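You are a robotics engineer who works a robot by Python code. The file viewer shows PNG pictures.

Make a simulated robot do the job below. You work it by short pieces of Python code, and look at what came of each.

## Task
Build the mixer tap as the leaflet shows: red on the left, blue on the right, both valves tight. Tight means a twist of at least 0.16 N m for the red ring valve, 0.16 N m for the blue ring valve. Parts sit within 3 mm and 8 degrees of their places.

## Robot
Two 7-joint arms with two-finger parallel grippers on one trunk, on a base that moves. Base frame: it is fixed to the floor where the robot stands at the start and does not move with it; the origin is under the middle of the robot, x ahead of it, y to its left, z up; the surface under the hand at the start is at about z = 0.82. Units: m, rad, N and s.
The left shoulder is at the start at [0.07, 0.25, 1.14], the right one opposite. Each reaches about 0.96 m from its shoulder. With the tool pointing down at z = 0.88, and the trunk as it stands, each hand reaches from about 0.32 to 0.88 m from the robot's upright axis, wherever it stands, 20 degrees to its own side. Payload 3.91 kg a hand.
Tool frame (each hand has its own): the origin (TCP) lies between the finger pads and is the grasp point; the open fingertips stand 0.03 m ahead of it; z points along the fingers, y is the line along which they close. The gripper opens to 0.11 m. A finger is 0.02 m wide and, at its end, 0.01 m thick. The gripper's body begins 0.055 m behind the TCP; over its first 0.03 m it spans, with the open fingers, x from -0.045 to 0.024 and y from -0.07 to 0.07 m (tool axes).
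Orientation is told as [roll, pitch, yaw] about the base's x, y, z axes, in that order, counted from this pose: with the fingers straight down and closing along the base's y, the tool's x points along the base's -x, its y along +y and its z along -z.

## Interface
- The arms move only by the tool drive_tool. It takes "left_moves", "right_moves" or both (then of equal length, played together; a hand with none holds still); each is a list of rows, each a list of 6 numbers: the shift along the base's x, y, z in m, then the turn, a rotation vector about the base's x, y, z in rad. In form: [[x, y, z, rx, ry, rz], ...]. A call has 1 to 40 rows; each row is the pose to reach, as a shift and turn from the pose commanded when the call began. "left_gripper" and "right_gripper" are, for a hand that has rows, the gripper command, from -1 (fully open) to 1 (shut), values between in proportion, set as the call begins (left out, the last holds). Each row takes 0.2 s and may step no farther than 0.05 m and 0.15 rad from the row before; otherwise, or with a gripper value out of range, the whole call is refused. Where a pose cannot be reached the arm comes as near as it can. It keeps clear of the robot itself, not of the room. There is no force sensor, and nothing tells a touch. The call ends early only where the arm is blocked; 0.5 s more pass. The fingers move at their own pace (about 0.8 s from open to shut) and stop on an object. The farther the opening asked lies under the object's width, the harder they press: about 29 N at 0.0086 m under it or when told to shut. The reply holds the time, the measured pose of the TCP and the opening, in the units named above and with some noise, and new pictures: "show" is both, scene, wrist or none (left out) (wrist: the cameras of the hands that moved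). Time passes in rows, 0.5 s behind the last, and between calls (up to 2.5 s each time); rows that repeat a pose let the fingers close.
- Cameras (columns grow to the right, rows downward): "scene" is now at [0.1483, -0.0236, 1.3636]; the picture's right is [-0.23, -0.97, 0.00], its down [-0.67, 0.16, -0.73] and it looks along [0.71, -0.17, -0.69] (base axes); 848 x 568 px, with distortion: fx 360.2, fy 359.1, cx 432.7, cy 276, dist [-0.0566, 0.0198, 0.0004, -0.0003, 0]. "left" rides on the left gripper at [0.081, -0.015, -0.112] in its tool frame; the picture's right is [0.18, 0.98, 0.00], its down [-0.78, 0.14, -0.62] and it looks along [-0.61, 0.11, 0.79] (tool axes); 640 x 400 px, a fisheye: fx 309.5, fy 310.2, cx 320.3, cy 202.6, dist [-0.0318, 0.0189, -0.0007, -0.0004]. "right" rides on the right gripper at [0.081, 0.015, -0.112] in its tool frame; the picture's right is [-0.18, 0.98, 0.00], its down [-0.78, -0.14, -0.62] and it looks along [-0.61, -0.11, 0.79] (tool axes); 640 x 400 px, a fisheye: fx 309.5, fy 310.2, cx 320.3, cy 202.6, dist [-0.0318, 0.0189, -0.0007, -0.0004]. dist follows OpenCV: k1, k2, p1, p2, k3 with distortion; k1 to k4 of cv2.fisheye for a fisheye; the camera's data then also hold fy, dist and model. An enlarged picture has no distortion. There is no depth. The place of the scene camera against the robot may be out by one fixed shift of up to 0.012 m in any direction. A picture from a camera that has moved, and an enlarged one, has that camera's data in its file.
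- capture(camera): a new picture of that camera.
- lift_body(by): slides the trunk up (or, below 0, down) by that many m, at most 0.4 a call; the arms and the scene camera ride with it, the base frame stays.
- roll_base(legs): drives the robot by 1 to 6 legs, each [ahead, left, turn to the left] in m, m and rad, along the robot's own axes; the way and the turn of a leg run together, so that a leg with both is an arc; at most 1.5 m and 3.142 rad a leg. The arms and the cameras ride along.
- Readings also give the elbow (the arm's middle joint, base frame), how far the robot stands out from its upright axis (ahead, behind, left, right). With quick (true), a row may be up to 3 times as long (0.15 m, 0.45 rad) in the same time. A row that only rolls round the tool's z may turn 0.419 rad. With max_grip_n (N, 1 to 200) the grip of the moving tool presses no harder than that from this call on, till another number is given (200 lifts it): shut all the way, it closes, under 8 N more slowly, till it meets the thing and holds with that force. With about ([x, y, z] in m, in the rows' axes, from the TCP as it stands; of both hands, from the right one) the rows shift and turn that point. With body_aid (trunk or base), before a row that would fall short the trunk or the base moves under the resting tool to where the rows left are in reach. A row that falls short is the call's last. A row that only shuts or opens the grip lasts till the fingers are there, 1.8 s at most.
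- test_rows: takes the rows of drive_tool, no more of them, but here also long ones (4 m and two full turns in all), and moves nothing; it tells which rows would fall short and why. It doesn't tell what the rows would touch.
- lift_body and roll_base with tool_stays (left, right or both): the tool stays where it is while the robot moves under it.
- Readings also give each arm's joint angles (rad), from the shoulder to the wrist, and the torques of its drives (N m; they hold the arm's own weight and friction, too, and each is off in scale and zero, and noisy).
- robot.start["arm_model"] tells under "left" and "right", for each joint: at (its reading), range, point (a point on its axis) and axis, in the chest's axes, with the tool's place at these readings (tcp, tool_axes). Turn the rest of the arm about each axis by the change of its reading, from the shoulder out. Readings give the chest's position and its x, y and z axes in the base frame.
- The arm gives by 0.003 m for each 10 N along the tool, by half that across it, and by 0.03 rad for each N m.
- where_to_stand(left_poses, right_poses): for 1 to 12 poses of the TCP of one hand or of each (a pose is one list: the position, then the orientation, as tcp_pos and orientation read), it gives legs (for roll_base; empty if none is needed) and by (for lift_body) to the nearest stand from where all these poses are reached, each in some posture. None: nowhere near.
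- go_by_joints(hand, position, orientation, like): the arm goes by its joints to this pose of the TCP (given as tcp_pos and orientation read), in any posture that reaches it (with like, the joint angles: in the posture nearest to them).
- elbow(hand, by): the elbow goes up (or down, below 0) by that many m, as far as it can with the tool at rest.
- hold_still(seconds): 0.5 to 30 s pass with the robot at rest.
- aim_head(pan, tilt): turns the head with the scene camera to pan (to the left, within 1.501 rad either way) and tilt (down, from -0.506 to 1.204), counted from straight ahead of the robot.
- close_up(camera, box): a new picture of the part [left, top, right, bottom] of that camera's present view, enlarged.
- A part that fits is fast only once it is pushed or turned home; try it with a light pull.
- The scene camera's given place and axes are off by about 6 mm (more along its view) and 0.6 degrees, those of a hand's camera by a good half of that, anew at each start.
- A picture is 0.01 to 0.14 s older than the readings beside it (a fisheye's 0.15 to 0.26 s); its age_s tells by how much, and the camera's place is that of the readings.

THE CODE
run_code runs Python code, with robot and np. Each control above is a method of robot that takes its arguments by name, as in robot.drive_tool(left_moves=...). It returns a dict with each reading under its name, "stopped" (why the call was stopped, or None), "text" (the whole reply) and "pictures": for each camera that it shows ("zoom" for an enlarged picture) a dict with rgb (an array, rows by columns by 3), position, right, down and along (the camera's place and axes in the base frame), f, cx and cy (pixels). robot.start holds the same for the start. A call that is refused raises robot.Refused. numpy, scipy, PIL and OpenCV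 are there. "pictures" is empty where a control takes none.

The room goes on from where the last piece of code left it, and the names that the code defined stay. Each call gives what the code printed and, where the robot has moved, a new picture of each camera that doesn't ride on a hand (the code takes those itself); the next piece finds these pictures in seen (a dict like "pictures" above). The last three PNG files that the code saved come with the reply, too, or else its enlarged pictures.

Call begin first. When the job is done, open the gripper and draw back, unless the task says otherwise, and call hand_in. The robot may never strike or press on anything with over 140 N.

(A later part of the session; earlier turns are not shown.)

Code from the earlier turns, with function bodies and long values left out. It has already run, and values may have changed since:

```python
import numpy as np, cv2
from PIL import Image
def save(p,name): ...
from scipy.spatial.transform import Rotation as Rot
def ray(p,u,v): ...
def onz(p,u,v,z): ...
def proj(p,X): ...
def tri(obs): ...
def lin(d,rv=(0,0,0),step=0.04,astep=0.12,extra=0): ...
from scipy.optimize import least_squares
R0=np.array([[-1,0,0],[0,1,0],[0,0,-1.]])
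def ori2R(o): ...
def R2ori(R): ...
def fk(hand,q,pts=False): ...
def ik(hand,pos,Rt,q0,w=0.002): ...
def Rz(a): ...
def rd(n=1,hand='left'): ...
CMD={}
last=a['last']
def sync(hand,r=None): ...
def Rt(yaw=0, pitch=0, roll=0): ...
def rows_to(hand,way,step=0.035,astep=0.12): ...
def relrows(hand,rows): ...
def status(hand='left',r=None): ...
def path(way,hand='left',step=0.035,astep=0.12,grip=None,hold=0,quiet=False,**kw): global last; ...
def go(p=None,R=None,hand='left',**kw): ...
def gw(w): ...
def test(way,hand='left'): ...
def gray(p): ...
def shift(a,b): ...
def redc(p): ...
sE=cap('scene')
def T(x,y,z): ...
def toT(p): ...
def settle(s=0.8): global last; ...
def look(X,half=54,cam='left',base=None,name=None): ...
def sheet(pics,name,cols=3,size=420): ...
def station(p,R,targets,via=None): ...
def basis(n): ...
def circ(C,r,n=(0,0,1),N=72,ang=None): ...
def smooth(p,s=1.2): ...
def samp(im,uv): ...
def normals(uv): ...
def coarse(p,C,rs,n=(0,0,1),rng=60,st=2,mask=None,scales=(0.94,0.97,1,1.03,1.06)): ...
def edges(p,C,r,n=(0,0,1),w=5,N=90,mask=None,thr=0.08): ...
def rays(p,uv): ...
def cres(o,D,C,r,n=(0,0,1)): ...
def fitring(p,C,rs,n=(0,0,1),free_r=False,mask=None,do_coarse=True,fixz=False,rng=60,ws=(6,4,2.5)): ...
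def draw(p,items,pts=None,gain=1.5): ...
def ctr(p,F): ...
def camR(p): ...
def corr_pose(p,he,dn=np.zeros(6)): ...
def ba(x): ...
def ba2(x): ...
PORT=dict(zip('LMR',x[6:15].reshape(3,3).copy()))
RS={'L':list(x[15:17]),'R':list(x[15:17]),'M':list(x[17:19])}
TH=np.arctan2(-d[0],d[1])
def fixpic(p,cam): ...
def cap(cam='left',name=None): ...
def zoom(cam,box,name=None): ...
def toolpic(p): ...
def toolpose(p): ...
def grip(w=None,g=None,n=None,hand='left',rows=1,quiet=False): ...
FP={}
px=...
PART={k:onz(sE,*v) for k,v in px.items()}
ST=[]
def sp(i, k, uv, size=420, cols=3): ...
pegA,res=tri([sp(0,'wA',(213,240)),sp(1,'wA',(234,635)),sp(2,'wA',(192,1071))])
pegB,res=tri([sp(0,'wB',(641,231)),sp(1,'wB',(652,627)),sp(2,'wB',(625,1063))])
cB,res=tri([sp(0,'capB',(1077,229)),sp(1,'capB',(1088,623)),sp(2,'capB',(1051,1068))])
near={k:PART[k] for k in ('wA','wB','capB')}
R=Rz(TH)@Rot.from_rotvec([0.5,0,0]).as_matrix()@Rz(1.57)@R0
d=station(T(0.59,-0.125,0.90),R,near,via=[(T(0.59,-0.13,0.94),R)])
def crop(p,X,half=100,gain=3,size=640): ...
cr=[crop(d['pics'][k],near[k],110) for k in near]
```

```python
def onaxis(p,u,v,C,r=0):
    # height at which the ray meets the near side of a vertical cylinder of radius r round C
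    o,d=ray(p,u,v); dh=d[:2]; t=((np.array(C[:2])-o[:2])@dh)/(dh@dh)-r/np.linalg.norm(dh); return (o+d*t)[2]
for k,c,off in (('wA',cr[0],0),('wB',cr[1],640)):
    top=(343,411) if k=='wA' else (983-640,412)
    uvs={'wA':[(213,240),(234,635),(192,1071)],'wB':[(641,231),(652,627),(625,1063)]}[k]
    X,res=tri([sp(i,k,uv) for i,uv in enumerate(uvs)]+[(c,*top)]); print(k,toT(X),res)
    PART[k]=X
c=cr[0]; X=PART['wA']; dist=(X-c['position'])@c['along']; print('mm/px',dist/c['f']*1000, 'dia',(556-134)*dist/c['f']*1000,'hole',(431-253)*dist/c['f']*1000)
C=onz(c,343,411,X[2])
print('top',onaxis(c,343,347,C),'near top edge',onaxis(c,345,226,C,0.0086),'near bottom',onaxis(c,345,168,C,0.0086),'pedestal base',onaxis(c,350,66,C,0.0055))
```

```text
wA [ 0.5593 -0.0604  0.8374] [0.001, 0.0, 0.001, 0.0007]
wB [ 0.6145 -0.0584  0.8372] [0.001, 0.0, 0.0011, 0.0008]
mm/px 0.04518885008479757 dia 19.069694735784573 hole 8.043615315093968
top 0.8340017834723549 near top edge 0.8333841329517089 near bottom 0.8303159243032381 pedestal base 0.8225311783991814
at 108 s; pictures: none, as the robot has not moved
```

```python
def sidemask(p,C,n,side,lim=0.15):
    if side=='all': return None
    a,b,n=basis(n); v=np.array(p['position'])-C; ph=np.arctan2(v@b,v@a)
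    if side=='near': return lambda t: np.cos(t-ph)>lim
    if side=='far': return lambda t: np.cos(t-ph)<-lim
    if side=='far+': return lambda t: np.cos(t-ph)<0.3
    if isinstance(side,tuple): return lambda t: side[0]<=np.cos(t-ph)<=side[1]
def fitm(p,C,model,n=(0,0,1),rng=30,zsig=None,ws=(6,4,2.5),thr=0.06,scales=(1,),z0=None):
    C=np.array(C,float); n=np.array(n,float); o=np.array(p['position']); z0=C@n if z0 is None else z0
    if rng:
        im=smooth(p,2.0); gx=np.gradient(im,axis=1);gy=np.gradient(im,axis=0);H,W=im.shape[:2]
        g=np.arange(-rng,rng+1,2); DX,DY=np.meshgrid(g,g); best=(-1,)
        for sc in scales:
            Cs=o+(C-o)/sc; tot=np.zeros(DX.shape)
            for dz,r,side in model:
                m=sidemask(p,Cs+n*dz,n,side); uv=proj(p,circ(Cs+n*dz,r,n,48)); nn=normals(uv)
                for j,((u,v),(a,b)) in enumerate(zip(uv,nn)):
                    if m is not None and not m(2*np.pi*j/48): continue
                    iu=np.clip(np.round(u+DX).astype(int),0,W-1); iv=np.clip(np.round(v+DY).astype(int),0,H-1)
                    tot+=np.minimum(np.linalg.norm(gx[iv,iu]*a+gy[iv,iu]*b,axis=-1),0.2)
            k=np.unravel_index(tot.argmax(),tot.shape)
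            if tot[k]>best[0]: best=(tot[k],np.array([DX[k],DY[k]],float),Cs)
        c=proj(p,best[2])+best[1]; _,d=ray(p,*c); C=o+d*((best[2]-o)@n)/(d@n)
    for w in ws:
        E=[edges(p,C+n*dz,r,n,w,mask=sidemask(p,C+n*dz,n,side),thr=thr) for dz,r,side in model]; D=[rays(p,e) for e in E]
        def f(x):
            sc=np.linalg.norm(C-o)/np.linalg.norm(x-o)
            rr=np.concatenate([cres(o,d,x+n*dz,r,n)*sc for d,(dz,r,_) in zip(D,model) if len(d)])
            rr=np.sign(rr)*np.sqrt(np.log1p((rr/0.1)**2))
            return np.r_[rr,[(x@n-z0)/zsig*2] if zsig else []]
        s=least_squares(f,C,x_scale=0.001); C=s.x
    rr=np.concatenate([cres(o,d,C+n*dz,r,n) for d,(dz,r,_) in zip(D,model) if len(d)]); inl=np.abs(rr)<0.2
    return dict(C=C,E=E,inl=int(inl.sum()),tot=len(rr),rms=float(np.sqrt(np.mean(rr[inl]**2))),n=n,model=model)
def drawm(p,Fs,gain=2.0,cols=((0,255,255),(255,0,255),(255,255,0))):
    im=np.clip(np.asarray(p['rgb']).astype(float)*gain,0,255).astype(np.uint8).copy()
    for F,col in zip(Fs,cols):
        C=F['C'];n=np.array(F.get('n',(0,0,1)),float)
        for dz,r,side in F['model']:
            m=sidemask(p,C+n*dz,n,side); uv=proj(p,circ(C+n*dz,r,n,60))
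            for j,(u,v) in enumerate(uv):
                if m is None or m(2*np.pi*j/60): cv2.circle(im,(int(round(u*16)),int(round(v*16))),18,col,-1,cv2.LINE_AA,4)
    return im
MW=[(-0.0004,0.0095,'far'),(-0.0036,0.0095,'near'),(0,0.004,'near')]
for k in ('wA','wB'): PART[k][2]=0.834
def rel(p,C):
    t,R=toolpose(p); return R.T@(np.array(C)-t)
path([(T(0.59,-0.12,0.95),None),(PART['wA']+[0,0,0.09],Rt())],grip=gw(0.034))
go(PART['wA']+[0,0,0.045]); settle()
p=look(PART['wA']); F=fitm(p,PART['wA'],MW,rng=40,zsig=0.002); print(toT(F['C']),F['inl'],F['tot'],F['rms'],'in tool',rel(p,F['C'])*1000, toT(toolpose(p)[0]))
Image.fromarray(drawm(p,[F],3)).save('a.png')
```

```text
left t=111.5 pos=[ 0.5399 -0.1535  0.9249] err_mm=[-0.5  2.7  0.9] rerr=[-0.002 -0.001  0.003] w=0.0339 q=[1.41, 1.489, -1.819, 2.363, -1.881, 1.295, -1.766] tq=[11.18, 2.19, 6.26, 1.8, -0.26, 0.06, 0.14] chest_z=1.2341 
left t=112.3 pos=[ 0.5407 -0.1546  0.8788] err_mm=[ 0.3  1.6 -0.2] rerr=[-0.002  0.     0.003] w=0.0339 q=[1.318, 1.44, -1.864, 2.307, -1.983, 1.197, -1.735] tq=[13.04, 4.89, 6.03, 2.54, -0.22, 0.19, 0.22] chest_z=1.2341 
[ 0.5606 -0.0606  0.8356] 103 105 0.04111517932608229 in tool [-0.3535 -0.1179 42.3678] [ 0.5603 -0.0603  0.8779]
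at 113 s; pictures: scene, a.png
```

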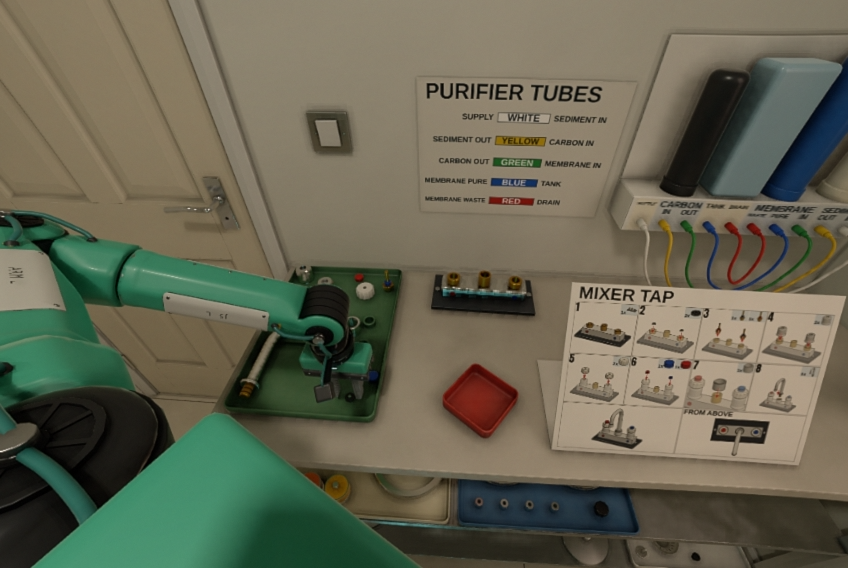

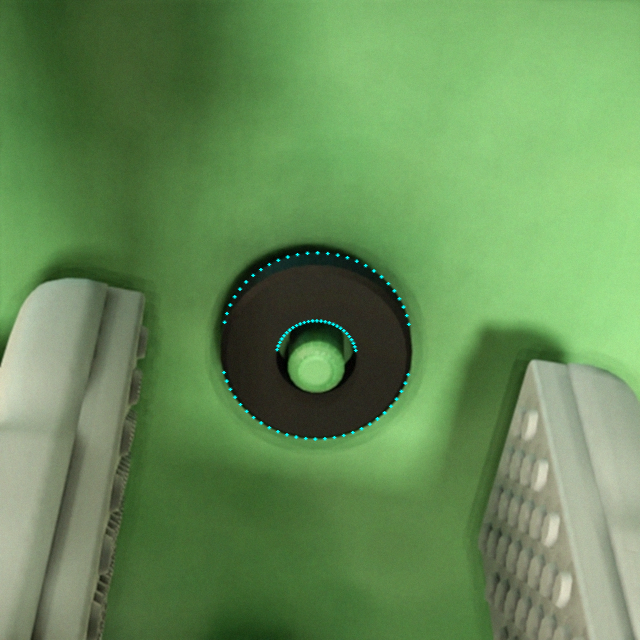

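```python
def nudge(d,**kw):
    return go(CMD['left'][0]+np.array(d,float),**kw)
def nudgeT(x=0,y=0,z=0,**kw): return nudge(T(x,y,z),**kw)
nudge([0,0,-0.016],step=0.008); settle()
p=look(PART['wA']); F=fitm(p,F['C'],MW,rng=24,zsig=0.002); print(toT(F['C']),F['inl'],F['tot'],F['rms'],'in tool',rel(p,F['C'])*1000, toT(toolpose(p)[0]))
Image.fromarray(drawm(p,[F],3)).save('a.png')
sc=cap('scene'); q=look(PART['wA'],half=70,cam='scene',base=sc); save(crop(q,PART['wA'],130,2),'b.png')
```

```text
left t=113.8 pos=[ 0.5391 -0.1549  0.8623] err_mm=[-1.3  1.3 -0.7] rerr=[-0.004  0.001  0.003] w=0.0339 q=[1.288, 1.421, -1.878, 2.285, -2.016, 1.166, -1.721] tq=[12.11, 4.37, 5.78, 2.25, -0.25, 0.06, 0.23] chest_z=1.2341 
[ 0.56   -0.0597  0.8371] 99 102 0.05267506984572798 in tool [-0.5469  0.1692 26.9386] [ 0.5594 -0.0599  0.864 ]
at 115 s; pictures: scene, a.png, b.png
```

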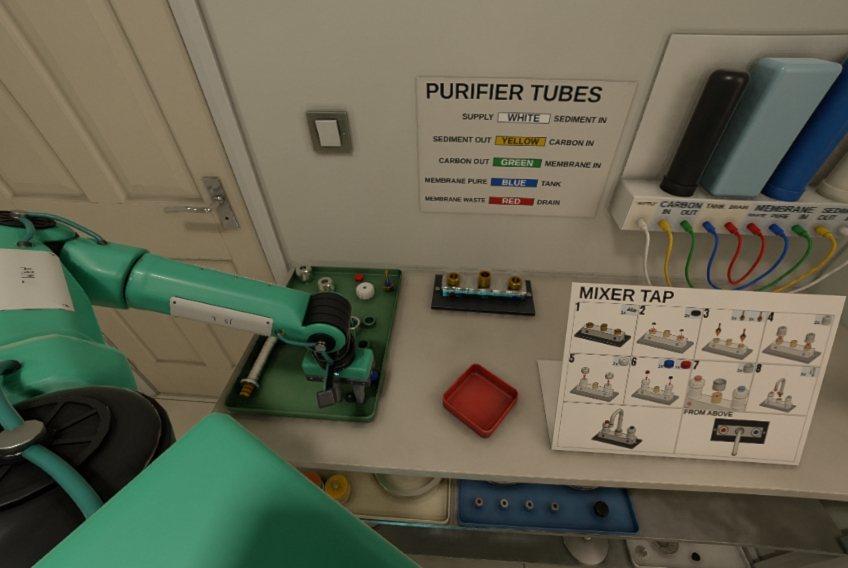

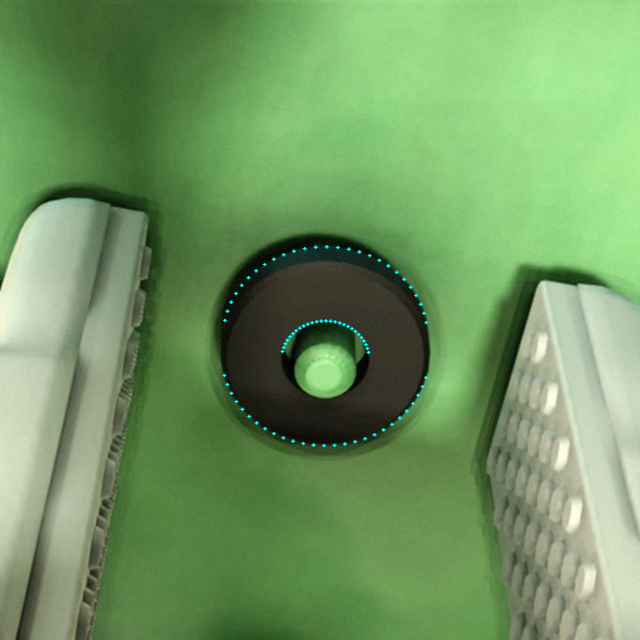

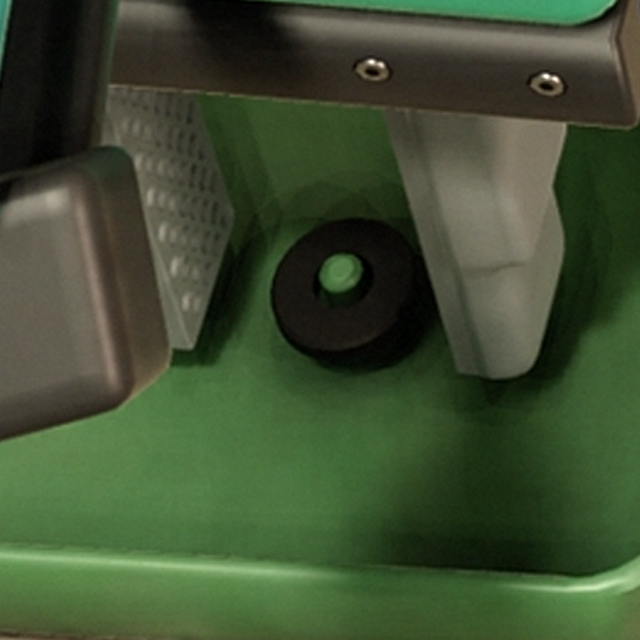

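```python
obsN=[(0.10,0,(395,231)),(0.10,1,(295,216)),(0.05,0,(381,211)),(0.05,1,(306,205))]
obsF=[(0.10,1,(226,372)),(0.05,1,(248,385)),(0.10,0,(399,397))]
def ff(x):
    out=[]
    for obs,xx in ((obsN,x[0]),(obsF,x[4])):
        for w,i,uv in obs:
            ww,ps=FP[w]; sg=(-1,1)[i]
            out+=list(proj(ps[i],[xx,x[3]+sg*(ww/2+x[2]),x[1]])-uv)
    return out
s=least_squares(ff,[0.009,0.03,0.001,0,-0.009],x_scale=0.001); print(s.x*1000,s.fun)
```

```text
[  8.8471  30.874    1.573    0.5137 -11.1927] [ 0.4012  0.1032 -0.0741 -0.7261 -0.2782  1.0505  0.2511 -0.5567  0.4138 -0.475   0.5102 -5.0461 -1.2718  5.9633]
at 115 s; pictures: none, as the robot has not moved
```

```python
nudge([0,0,0.001]); settle()
p=look(PART['wA']); F=fitm(p,F['C'],MW,rng=24,zsig=0.004); print('in tool',rel(p,F['C'])*1000)
grip(g=1,n=10); settle()
p1=look(PART['wA']); F=fitm(p1,F['C'],MW,rng=16,zsig=0.004); print('in tool',rel(p1,F['C'])*1000,F['inl'],last['left_gripper_width'])
nudge([0,0,0.03],step=0.006); settle()
def held(C_tool,model,name=None,rng=16,zsig=0.004,half=54,gain=3):
    b=cap(); t,R=toolpose(b); C=t+R@np.array(C_tool); p=look(C,base=b,half=half)
    F=fitm(p,C,model,n=-R[:,2],rng=rng,zsig=zsig); ct=rel(p,F['C'])
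    print('held in tool',ct*1000,F['inl'],F['tot'],round(F['rms'],3))
    if name: Image.fromarray(drawm(p,[F],gain)).save(name)
    return ct,p,F
ct,p,F=held(rel(p1,F['C']),MW,'a.png'); status()
```

```text
left t=115.0 pos=[ 0.5398 -0.1562  0.8646] err_mm=[-0.6 -0.   0.6] rerr=[-0.004 -0.     0.003] w=0.0339 q=[1.29, 1.421, -1.876, 2.286, -2.014, 1.169, -1.723] tq=[13.19, 5.48, 5.89, 2.63, -0.06, 0.19, 0.13] chest_z=1.2341 
in tool [-0.4911  0.3317 27.9245]
left t=117.4 pos=[ 0.5405 -0.1557  0.8649] err_mm=[0.1 0.5 0.9] rerr=[-0.     0.005  0.002] w=0.0173 q=[1.292, 1.421, -1.873, 2.283, -2.004, 1.171, -1.731] tq=[12.76, 5.2, 5.98, 2.27, -0.06, 0.07, 0.13] chest_z=1.2341 
in tool [ 1.5256  0.4883 26.183 ] 47 0.0173
left t=119.6 pos=[ 0.5392 -0.1545  0.8939] err_mm=[-1.2  1.7 -0.1] rerr=[-0.002  0.004  0.004] w=0.0173 q=[1.328, 1.459, -1.827, 2.325, -1.944, 1.232, -1.752] tq=[11.43, 3.73, 5.97, 2.45, -0.24, 0.18, 0.2] chest_z=1.2341 
held in tool [ 0.3313  0.1137 27.2661] 106 108 0.043
left t=120.4 pos=[ 0.5389 -0.1545  0.8937] err_mm=[-1.5  1.7 -0.3] rerr=[-0.     0.005  0.004] w=0.0173 q=[1.328, 1.459, -1.827, 2.325, -1.944, 1.232, -1.752] tq=[11.81, 4.1, 5.78, 2.09, -0.15, 0.12, 0.15] chest_z=1.2341
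at 120 s; pictures: scene, a.png
```

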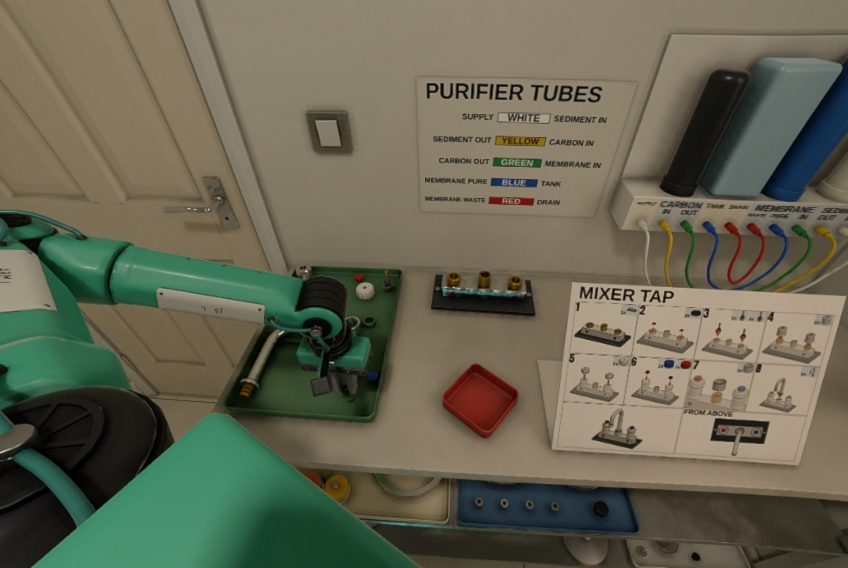

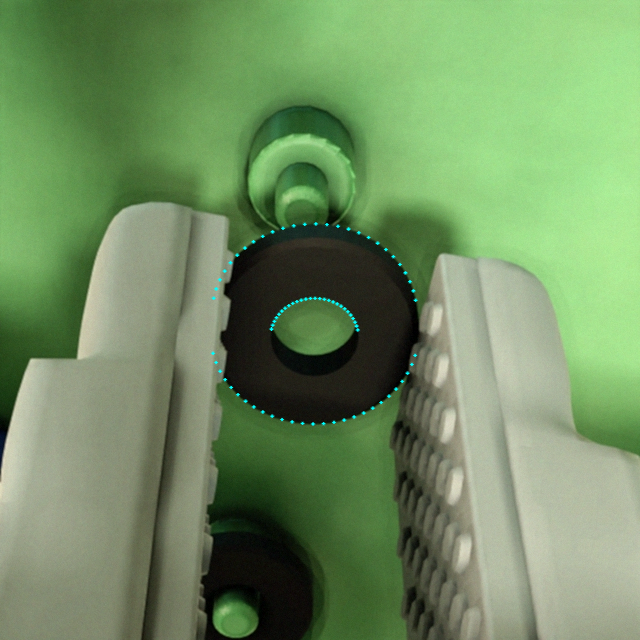

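```python
CW=np.array([0.0000,0.0002,0.0276])
MP={k:[(0,RS[k][0],'all'),(0,RS[k][1],'all')] for k in 'LMR'}
def align(target,model,ct,name=None,zsig=0.002,rng=24,hm=None,gain=2,half=54,off=(0,0,0)):
    # returns the vector (base frame) from the held point ct (tool frame) to the target's centre
    b=cap(); p=look(np.array(target)+off,base=b,half=half); F=fitm(p,target,model,rng=rng,zsig=zsig)
    t,R=toolpose(p); R=CMD['left'][1]; tr=rel(p,F['C']); d=R@(tr-ct)
    print('target T',toT(F['C']),'inl',F['inl'],F['tot'],round(F['rms'],3),'| held->target T mm',np.round(toT(d)*1000,2))
    if name:
        t,Rm=toolpose(p); Fs=[F]+([dict(C=t+Rm@ct,model=hm,n=-Rm[:,2])] if hm else [])
        Image.fromarray(drawm(p,Fs,gain)).save(name)
    return d,p,F
path([(CMD['left'][0]+[0,0,0.08],None),(PORT['L']+T(-0.05,0,0.10),None),(PORT['L']+[0,0,0.07],None)]); settle()
d,p,F=align(PORT['L'],MP['L'],CW,'a.png',hm=MW)
```

```text
left t=124.0 pos=[ 0.823  -0.3877  0.9525] err_mm=[1.  0.6 0.6] rerr=[-0.001 -0.001  0.003] w=0.0173 q=[1.491, 0.726, -1.665, 1.19, -1.573, 1.408, -2.22] tq=[36.02, 0.84, 7.38, -0.92, -0.16, 0.08, 0.11] chest_z=1.2295 
target T [ 0.8763 -0.2406  0.8825] inl 128 145 0.084 | held->target T mm [ -2.03  -0.92 -41.24]
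at 125 s; pictures: scene, a.png
```

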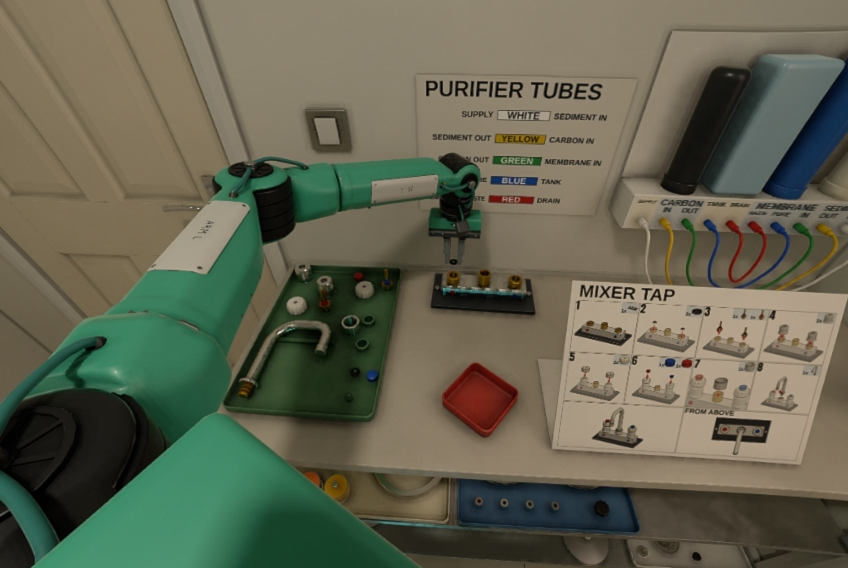

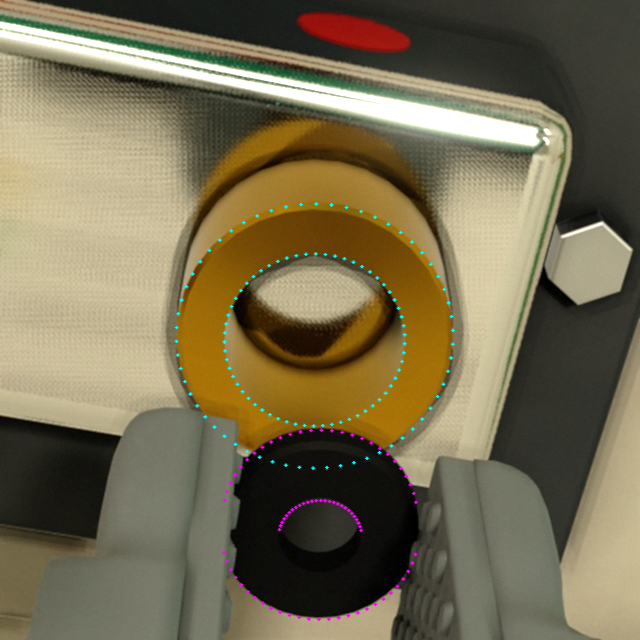

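```python
nudge(d+[0,0,0.0036+0.006],step=0.012); settle()
d,p,F=align(PORT['L'],MP['L'],CW,'a.png',hm=MW)
d2,p2,F2=align(PORT['M'],MP['M'],CW,'b.png'); print('via M',toT(d2+PORT['L']-PORT['M'])*1000)
ct,_,_=held(CW,MW)
```

```text
left t=125.8 pos=[ 0.8197 -0.3885  0.9197] err_mm=[-0.1  0.3 -0.5] rerr=[-0.001  0.001  0.001] w=0.0173 q=[1.445, 0.717, -1.674, 1.182, -1.59, 1.361, -2.217] tq=[36.01, 1.61, 7.51, -0.58, -0.18, 0.08, 0.18] chest_z=1.2294 
target T [ 0.8779 -0.2392  0.8821] inl 63 79 0.083 | held->target T mm [  2.46  -0.09 -11.22]
target T [ 0.8773 -0.3143  0.8955] inl 175 180 0.053 | held->target T mm [  1.69 -75.18   2.19]
via M [ 1.623  -0.1859 -9.9163]
held in tool [ 0.2965  0.1145 27.2902] 100 104 0.058
at 127 s; pictures: scene, a.png, b.png
```

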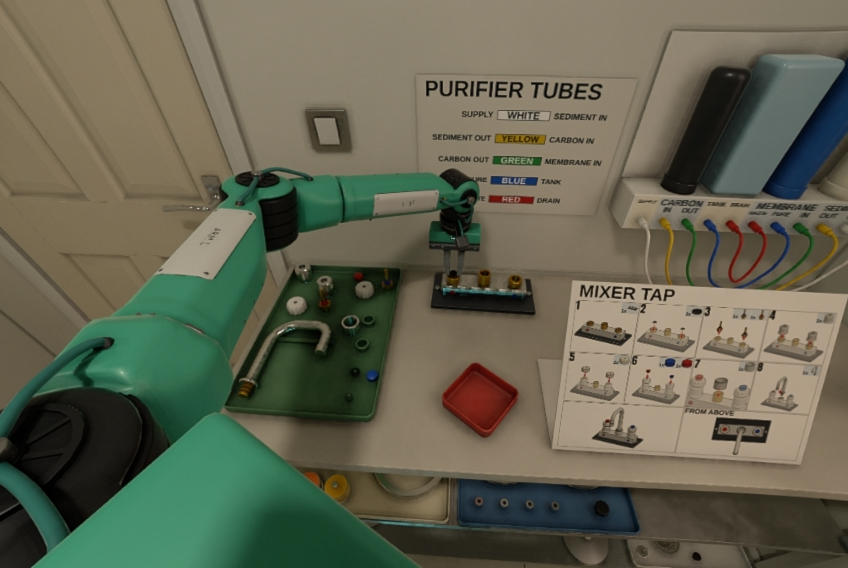

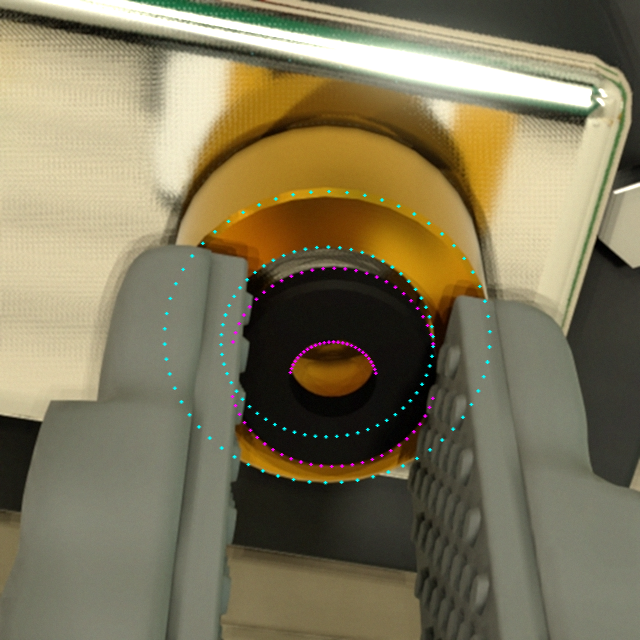

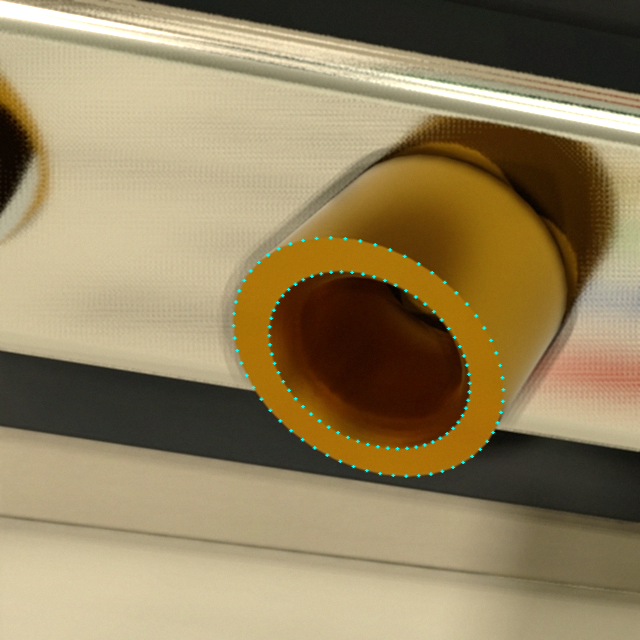

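```python
def portvec(k,ct,name=None,hm=None,direct=True):
    b=cap(); pm=look(PORT['M'],base=b); FM=fitm(pm,PORT['M'],MP['M'],rng=26,zsig=0.003)
    C=FM['C']+PORT[k]-PORT['M']; R=CMD['left'][1]
    dM=R@(rel(pm,C)-ct); s=f"viaM {np.round(toT(dM)*1000,2)} ({FM['inl']})"
    p=look(C,base=b); d=dM; F=dict(C=C,model=MP[k])
    if direct:
        F=fitm(p,C,MP[k],rng=0,zsig=0.0001,ws=(7,4,2.5)); d=R@(rel(p,F['C'])-ct); s+=f" direct {np.round(toT(d)*1000,2)} ({F['inl']}/{F['tot']})"
        if F['inl']<30 or np.linalg.norm(d-dM)>0.001: d=dM
    print(s)
    if name:
        t,Rm=toolpose(p); Image.fromarray(drawm(p,[F]+([dict(C=t+Rm@ct,model=hm,n=-Rm[:,2])] if hm else []),1.6)).save(name)
    return d
CW=np.array([0.0002,0.00015,0.0274])
nudgeT(0.0016,-0.0001,-0.004); settle()
d=portvec('L',CW,'a.png',MW)
```

```text
left t=127.3 pos=[ 0.821  -0.3886  0.9168] err_mm=[-0.4  0.6  0.6] rerr=[-0.001  0.001  0.001] w=0.0173 q=[1.44, 0.714, -1.674, 1.171, -1.592, 1.356, -2.222] tq=[36.57, 1.82, 7.26, -0.6, -0.21, 0.11, 0.2] chest_z=1.2294 
viaM [ 0.95  0.24 -6.26] (175) direct [ 0.87  0.27 -6.26] (79/102)
at 128 s; pictures: scene, a.png
```

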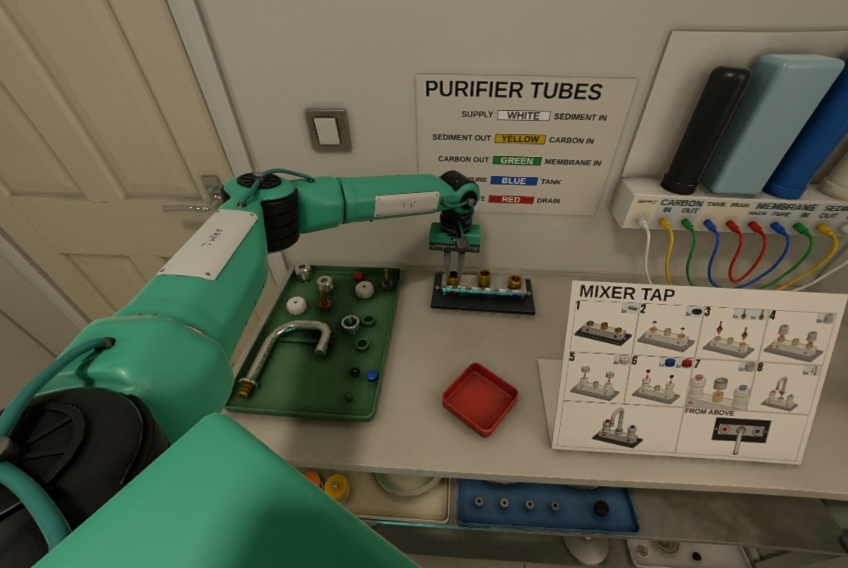

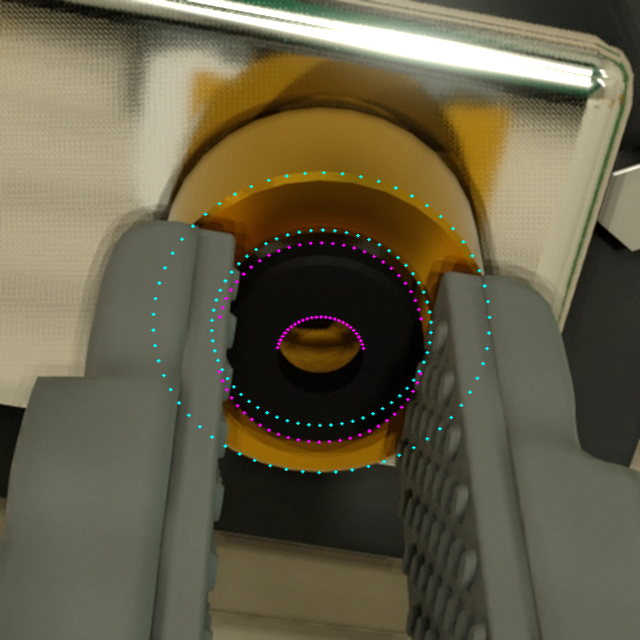

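```python
nudge(d*[1,1,0]+[0,0,-0.0015]); settle()
d=portvec('L',CW)
nudge(d*[1,1,0]+[0,0,d[2]+0.0032]); settle()
d=portvec('L',CW,'a.png',MW)
```

```text
left t=128.5 pos=[ 0.8212 -0.3889  0.9144] err_mm=[-1.1  0.2 -0.3] rerr=[-0.001  0.001  0.001] w=0.0173 q=[1.438, 0.712, -1.674, 1.166, -1.59, 1.354, -2.225] tq=[35.97, 0.89, 7.34, -0.73, -0.26, 0.06, 0.22] chest_z=1.2294 
viaM [-0.05 -0.1  -4.82] (175) direct [-0.08 -0.21 -4.83] (71/98)
left t=129.8 pos=[ 0.8212 -0.3883  0.9145] err_mm=[-1.   1.   1.4] rerr=[-0.001  0.001  0.001] w=0.0173 q=[1.436, 0.709, -1.674, 1.162, -1.592, 1.353, -2.225] tq=[33.61, 0.47, 7.05, -1.05, -0.29, -0.1, 0.09] chest_z=1.2295 
viaM [-0.05  1.   -3.63] (175) direct [-0.15  1.02 -3.64] (63/87)
at 131 s; pictures: scene, a.png
```

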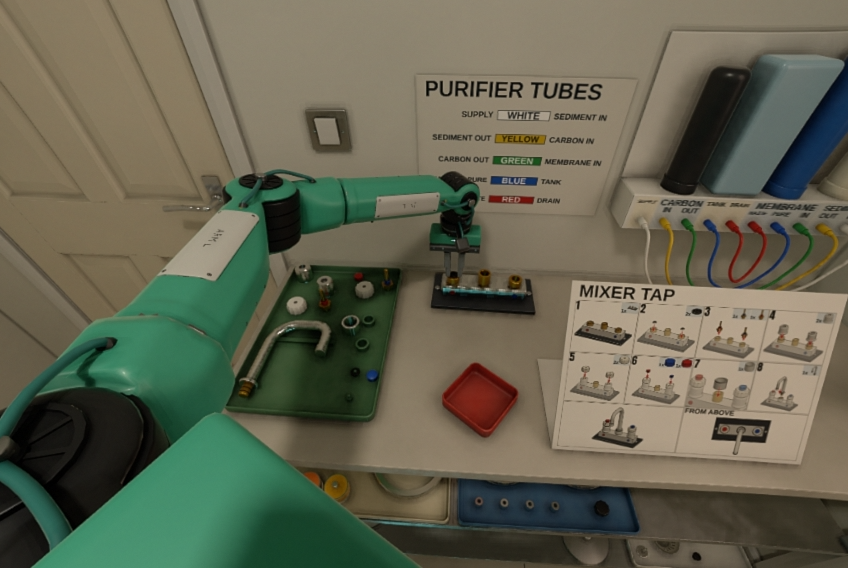

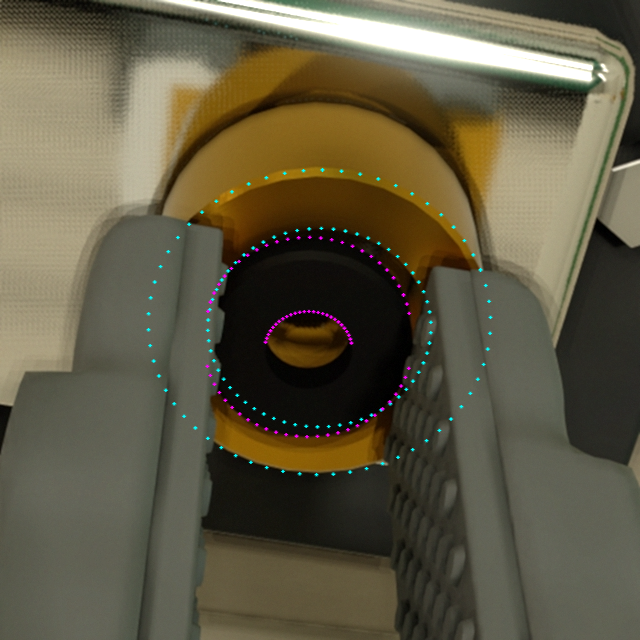

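```python
nudge(d*[1,1,0]*0.7+[0,0,0.001]); settle()
d=portvec('L',CW)
for i in range(3):
    if np.linalg.norm(d[:2])<0.00035: break
    nudge(d*[1,1,0]*0.7); settle(); d=portvec('L',CW)
d=portvec('L',CW,'a.png',MW)
```

```text
left t=131.3 pos=[ 0.8213 -0.388   0.9146] err_mm=[-0.9  0.6  0.5] rerr=[-0.001  0.001  0.001] w=0.0173 q=[1.436, 0.712, -1.674, 1.168, -1.592, 1.354, -2.225] tq=[36.05, 1.99, 7.53, -0.56, -0.09, 0.23, 0.19] chest_z=1.2294 
viaM [ 0.04 -0.43 -4.47] (175) direct [-0.21 -0.52 -4.48] (73/96)
left t=132.3 pos=[ 0.8213 -0.3882  0.9149] err_mm=[-0.7  0.7  0.8] rerr=[-0.001  0.001  0.003] w=0.0173 q=[1.436, 0.712, -1.674, 1.166, -1.592, 1.354, -2.225] tq=[35.86, 0.96, 7.4, -0.84, -0.15, 0.12, 0.13] chest_z=1.2294 
viaM [ 0.09 -0.35 -4.5 ] (175) direct [-0.16 -0.45 -4.51] (75/99)
left t=133.6 pos=[ 0.8217 -0.3883  0.9135] err_mm=[-0.1  0.9 -0.6] rerr=[-0.001  0.001  0.001] w=0.0173 q=[1.435, 0.712, -1.674, 1.166, -1.592, 1.353, -2.225] tq=[35.59, 1.79, 7.35, -0.89, -0.25, 0.08, 0.13] chest_z=1.2294 
viaM [ 0.1  -0.81 -3.21] (173) direct [ 0.05 -0.93 -3.2 ] (56/84)
left t=134.9 pos=[ 0.8217 -0.3888  0.9135] err_mm=[-0.   1.  -0.6] rerr=[-0.001  0.001  0.001] w=0.0173 q=[1.435, 0.712, -1.674, 1.166, -1.592, 1.353, -2.225] tq=[35.54, 0.79, 7.26, -0.91, -0.2, 0.16, 0.19] chest_z=1.2294 
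viaM [-0.06 -0.28 -3.08] (172) direct [-0.14 -0.35 -3.09] (59/77)
viaM [-0.04 -0.29 -3.11] (173) direct [-0.04 -0.22 -3.12] (78/94)
at 136 s; pictures: scene, a.png
```

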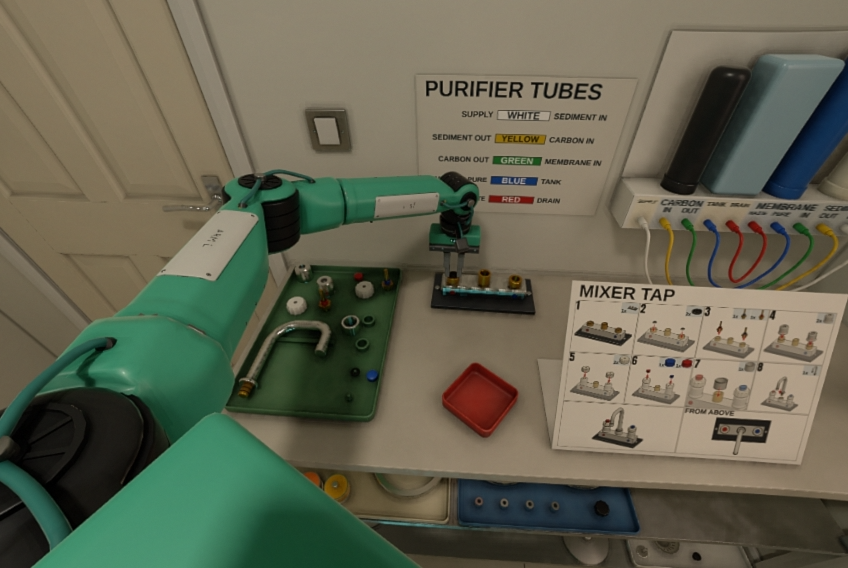

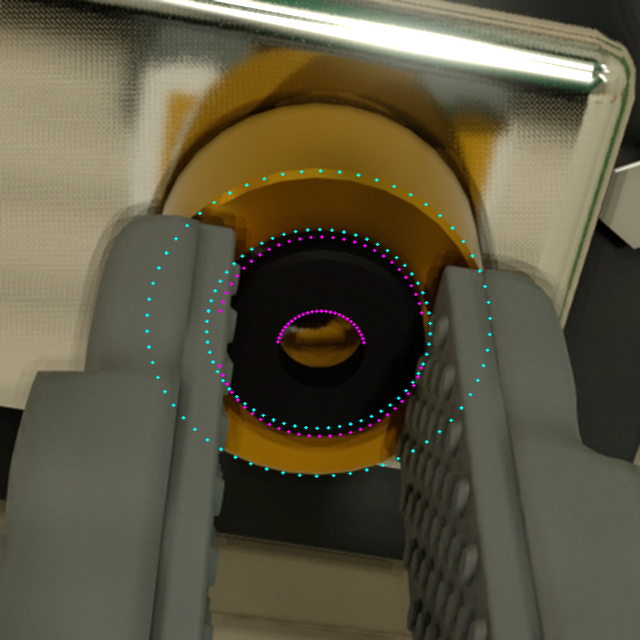

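```python
grip(0.026); settle()
p=look(PORT['L']); 
path([(CMD['left'][0]+[0,0,0.02],None),(PORT['L']+T(0.03,0,0.10),None)]); settle()
p2=look(PORT['L']); 
sheet([crop(p,PORT['L'],220,2),crop(p2,PORT['L'],160,2.5)],'a.png',cols=2,size=640)
```

```text
left t=136.3 pos=[ 0.8214 -0.3888  0.9156] err_mm=[-0.3  1.   1.5] rerr=[-0.001  0.001  0.001] w=0.0266 q=[1.436, 0.71, -1.672, 1.164, -1.59, 1.354, -2.225] tq=[35.56, 1.85, 7.2, -0.66, -0.24, 0.06, 0.18] chest_z=1.2294 
left t=138.2 pos=[ 0.8493 -0.392   0.9827] err_mm=[-2.2  1.5  0.8] rerr=[0.003 0.005 0.002] w=0.0266 q=[1.522, 0.682, -1.651, 1.07, -1.55, 1.456, -2.3] tq=[37.75, 0.14, 7.19, -1.1, -0.27, 0.11, 0.15] chest_z=1.2356
at 139 s; pictures: scene, a.png
```

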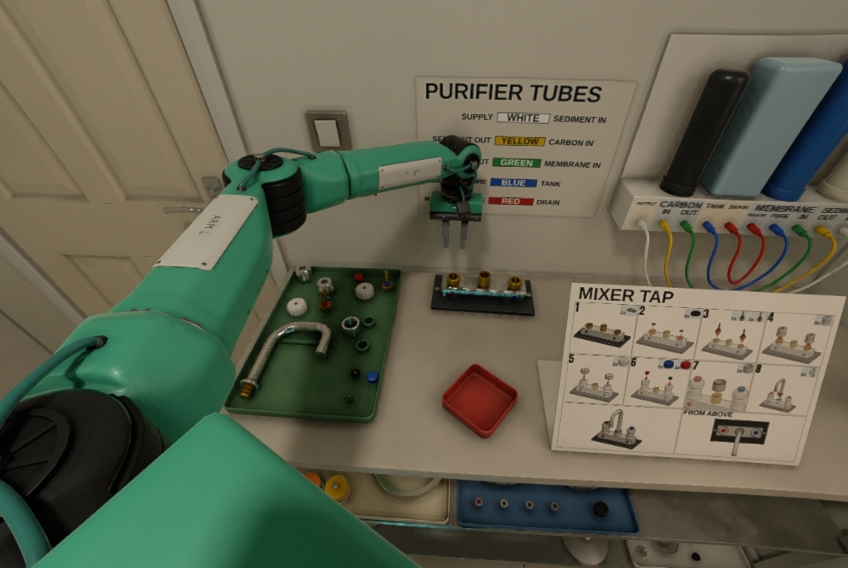

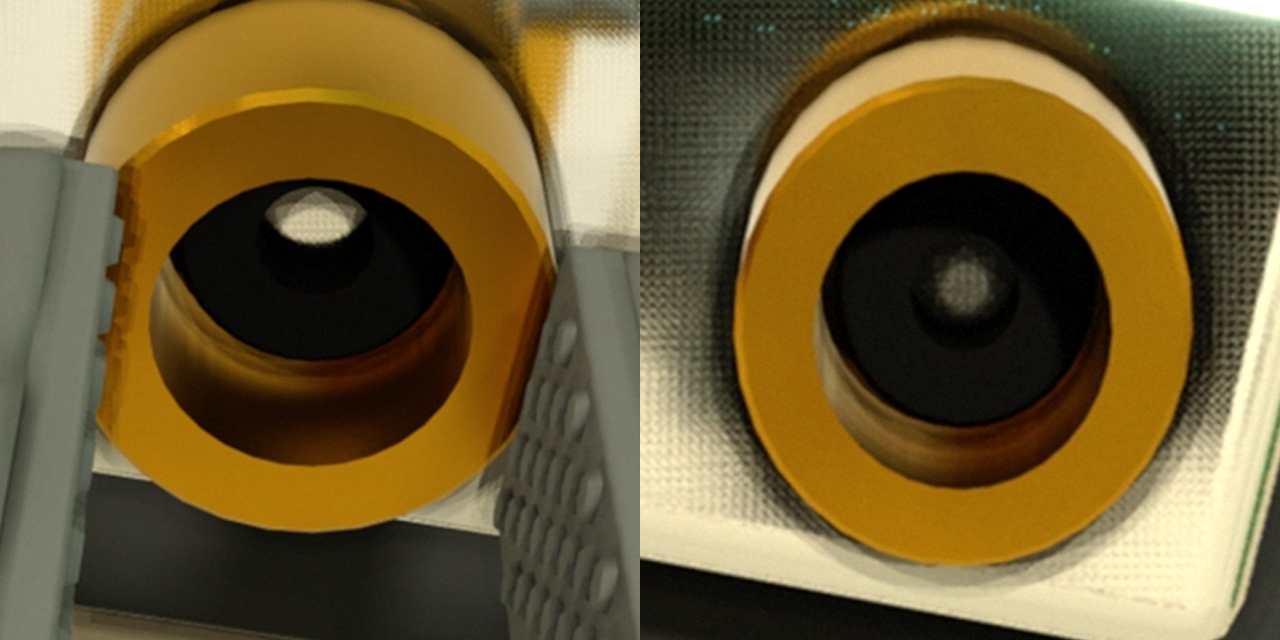

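```python
Fp=fitm(p,PORT['L'],MP['L'],rng=20); Fw=fitm(p,Fp['C']-[0,0,0.0105],[(-0.0004,0.0095,(-1,-0.5)),(0,0.004,'far')],rng=14); print('washer top rel rim',toT(Fw['C']-Fp['C'])*1000,Fw['inl'])
def seek(C,model,want,name=None,rng=30,zsig=0.003,gain=2.5,half=54,off=(0,0,0),n=(0,0,1)):
    # measures a standing part; returns the move (base frame) that brings it to 'want' in the tool frame
    p=look(np.array(C)+off,half=half); F=fitm(p,C,model,rng=rng,zsig=zsig,n=n); ct=rel(p,F['C'])
    print('part T',toT(F['C']),'inl',F['inl'],F['tot'],round(F['rms'],3),'in tool',np.round(ct*1000,2))
    if name: Image.fromarray(drawm(p,[F],gain)).save(name)
    return CMD['left'][1]@(ct-np.array(want)),F,p
path([(T(0.8,-0.2,0.99),None),(PART['wB']+[0,0,0.12],Rt(1.57)),(PART['wB']+[0,0,0.045],None)],grip=gw(0.032)); settle()
want=[-0.0005,0.0003,0.0283]
d,F,p=seek(PART['wB'],MW,want,'a.png')
nudge(d+[0,0,0.004],step=0.008); settle()
d,F,p=seek(F['C'],MW,want)
nudge(d); settle()
d,F,p=seek(F['C'],MW,want,'a.png')
```

```text
washer top rel rim [  0.2471   0.4136 -12.6747] 71
left t=143.7 pos=[ 0.5945 -0.1611  0.8786] err_mm=[-0.6  2.7 -0.4] rerr=[-0.     0.003 -0.004] w=0.0324 q=[1.236, 1.401, -1.724, 2.154, -1.899, 1.204, -0.304] tq=[15.34, 6.59, 6.8, 1.99, -0.28, 0.11, 0.14] chest_z=1.2394 
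part T [ 0.6143 -0.0563  0.8348] inl 65 79 0.114 in tool [-0.15 -1.07 44.5 ]
left t=145.2 pos=[ 0.5924 -0.162   0.8671] err_mm=[-4.   2.3  0.3] rerr=[-0.     0.003 -0.004] w=0.0324 q=[1.215, 1.388, -1.733, 2.138, -1.92, 1.18, -0.297] tq=[14.44, 6.51, 6.41, 1.54, -0.28, 0.02, 0.12] chest_z=1.2394 
part T [ 0.6156 -0.0565  0.8348] inl 59 76 0.101 in tool [-0.9  -0.55 32.2 ]
left t=146.4 pos=[ 0.5953 -0.1626  0.8612] err_mm=[-2.   1.5 -1.7] rerr=[-0.     0.003 -0.004] w=0.0324 q=[1.21, 1.382, -1.735, 2.129, -1.923, 1.173, -0.297] tq=[14.83, 6.29, 6.57, 1.72, -0.27, 0.04, 0.18] chest_z=1.2394 
part T [ 0.6155 -0.0566  0.8336] inl 61 74 0.103 in tool [-1.31  0.53 28.99]
at 147 s; pictures: scene, a.png
```

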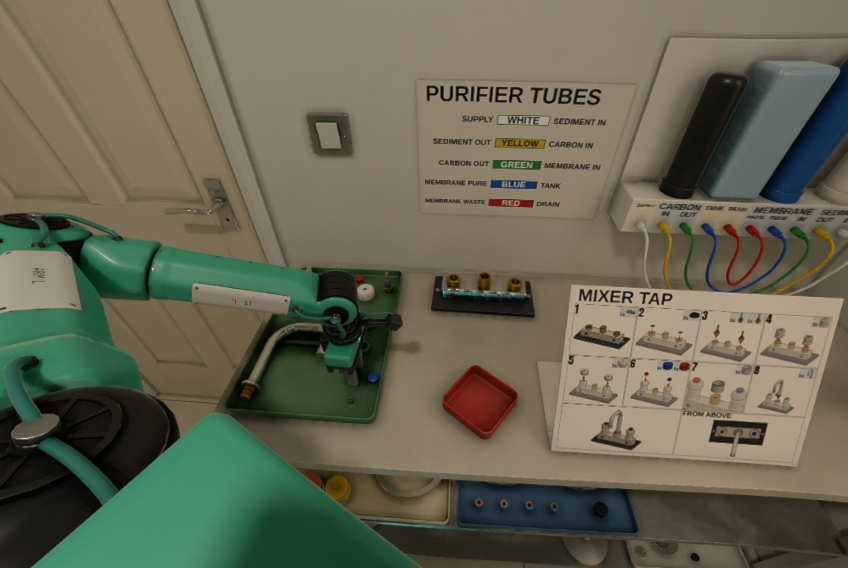

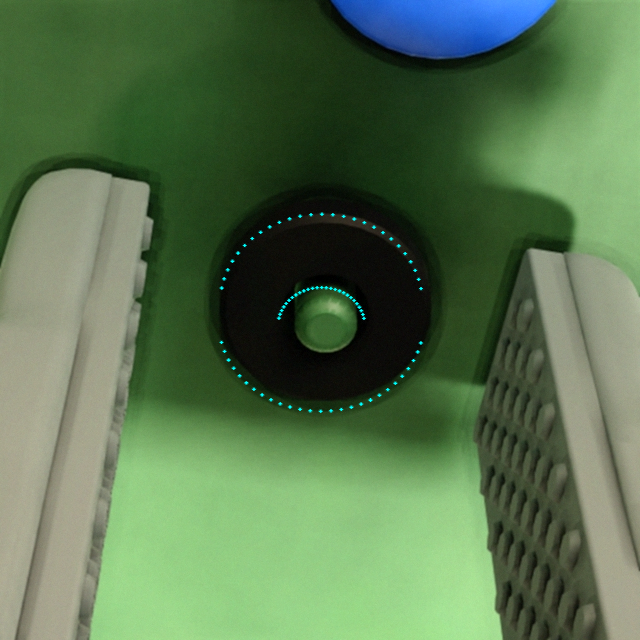

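```python
u,v=proj(p,F['C']); C1=onz(p,u,v-12,F['C'][2]); F=fitm(p,C1,MW,rng=0,zsig=0.003,ws=(4,3,2.5),thr=0.03); print(F['inl'],F['tot'],F['rms'],rel(p,F['C'])*1000,toT(F['C']))
Image.fromarray(drawm(p,[F],5)).save('a.png')
```

```text
100 104 0.06876891354198263 [ 1.4719  0.3994 26.3407] [ 0.6156 -0.0594  0.8363]
at 147 s; pictures: a.png
```

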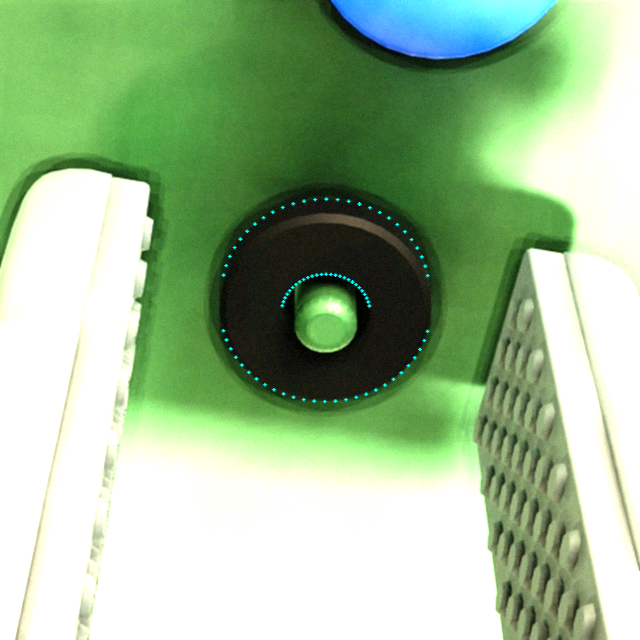

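```python
want=np.array([-0.0002,0.0003,0.0279])
ct=rel(p,F['C']); nudge(CMD['left'][1]@(ct-want)); settle()
b=cap(); t,R=toolpose(b); C=t+R@want; p=look(C,base=b)
best=max([fitm(p,C+R@[dx,0,0],MW,rng=0,zsig=0.003,ws=(5,3,2.5),thr=0.03) for dx in (-0.001,-0.0005,0,0.0005,0.001)],key=lambda F:F['inl'])
ct=rel(p,best['C']); print(best['inl'],ct*1000); im1=drawm(p,[best],5)
if abs(ct[2]-0.0279)<0.0008 and abs(ct[0])<0.0015:
    grip(g=1,n=10); nudge([0,0,0.03],step=0.006); 
    path([(CMD['left'][0]+[0,0,0.08],Rt(0.8)),(PORT['R']+T(-0.07,0.03,0.11),Rt())]); settle()
    ct,p,F=held(ct,MW); sheet([im1,drawm(p,[F],3)],'a.png',cols=2,size=640)
else: Image.fromarray(im1).save('a.png')
```

```text
left t=147.7 pos=[ 0.5949 -0.1648  0.8647] err_mm=[-2.   0.9  0.2] rerr=[-0.     0.003 -0.004] w=0.0324 q=[1.211, 1.379, -1.731, 2.131, -1.922, 1.18, -0.293] tq=[15.49, 6.1, 6.84, 1.96, -0.13, 0.16, 0.2] chest_z=1.2394 
98 [-0.5391  0.5778 28.1688]
left t=150.0 pos=[ 0.5945 -0.1662  0.8648] err_mm=[-2.4 -0.5  0.3] rerr=[-0.001  0.001 -0.004] w=0.0182 q=[1.21, 1.377, -1.731, 2.133, -1.925, 1.178, -0.29] tq=[15.87, 5.9, 6.91, 1.49, -0.17, 0.16, 0.13] chest_z=1.2394 
left t=151.4 pos=[ 0.5933 -0.1639  0.8961] err_mm=[-3.6  1.8  1.6] rerr=[ 0.001  0.002 -0.001] w=0.0174 q=[1.246, 1.408, -1.689, 2.173, -1.874, 1.243, -0.304] tq=[15.33, 6.44, 7.0, 1.76, -0.1, 0.18, 0.12] chest_z=1.2394 
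left t=155.6 pos=[ 0.732  -0.4932  0.9929] err_mm=[-0.3  1.2  1.1] rerr=[0.001 0.004 0.003] w=0.0174 q=[1.491, 0.567, -1.58, 1.302, -1.621, 1.501, -1.951] tq=[36.66, -0.17, 8.11, -0.51, -0.21, 0.07, 0.18] chest_z=1.2393 
held in tool [-0.0225  0.1703 27.8978] 107 113 0.042
at 156 s; pictures: scene, a.png
```

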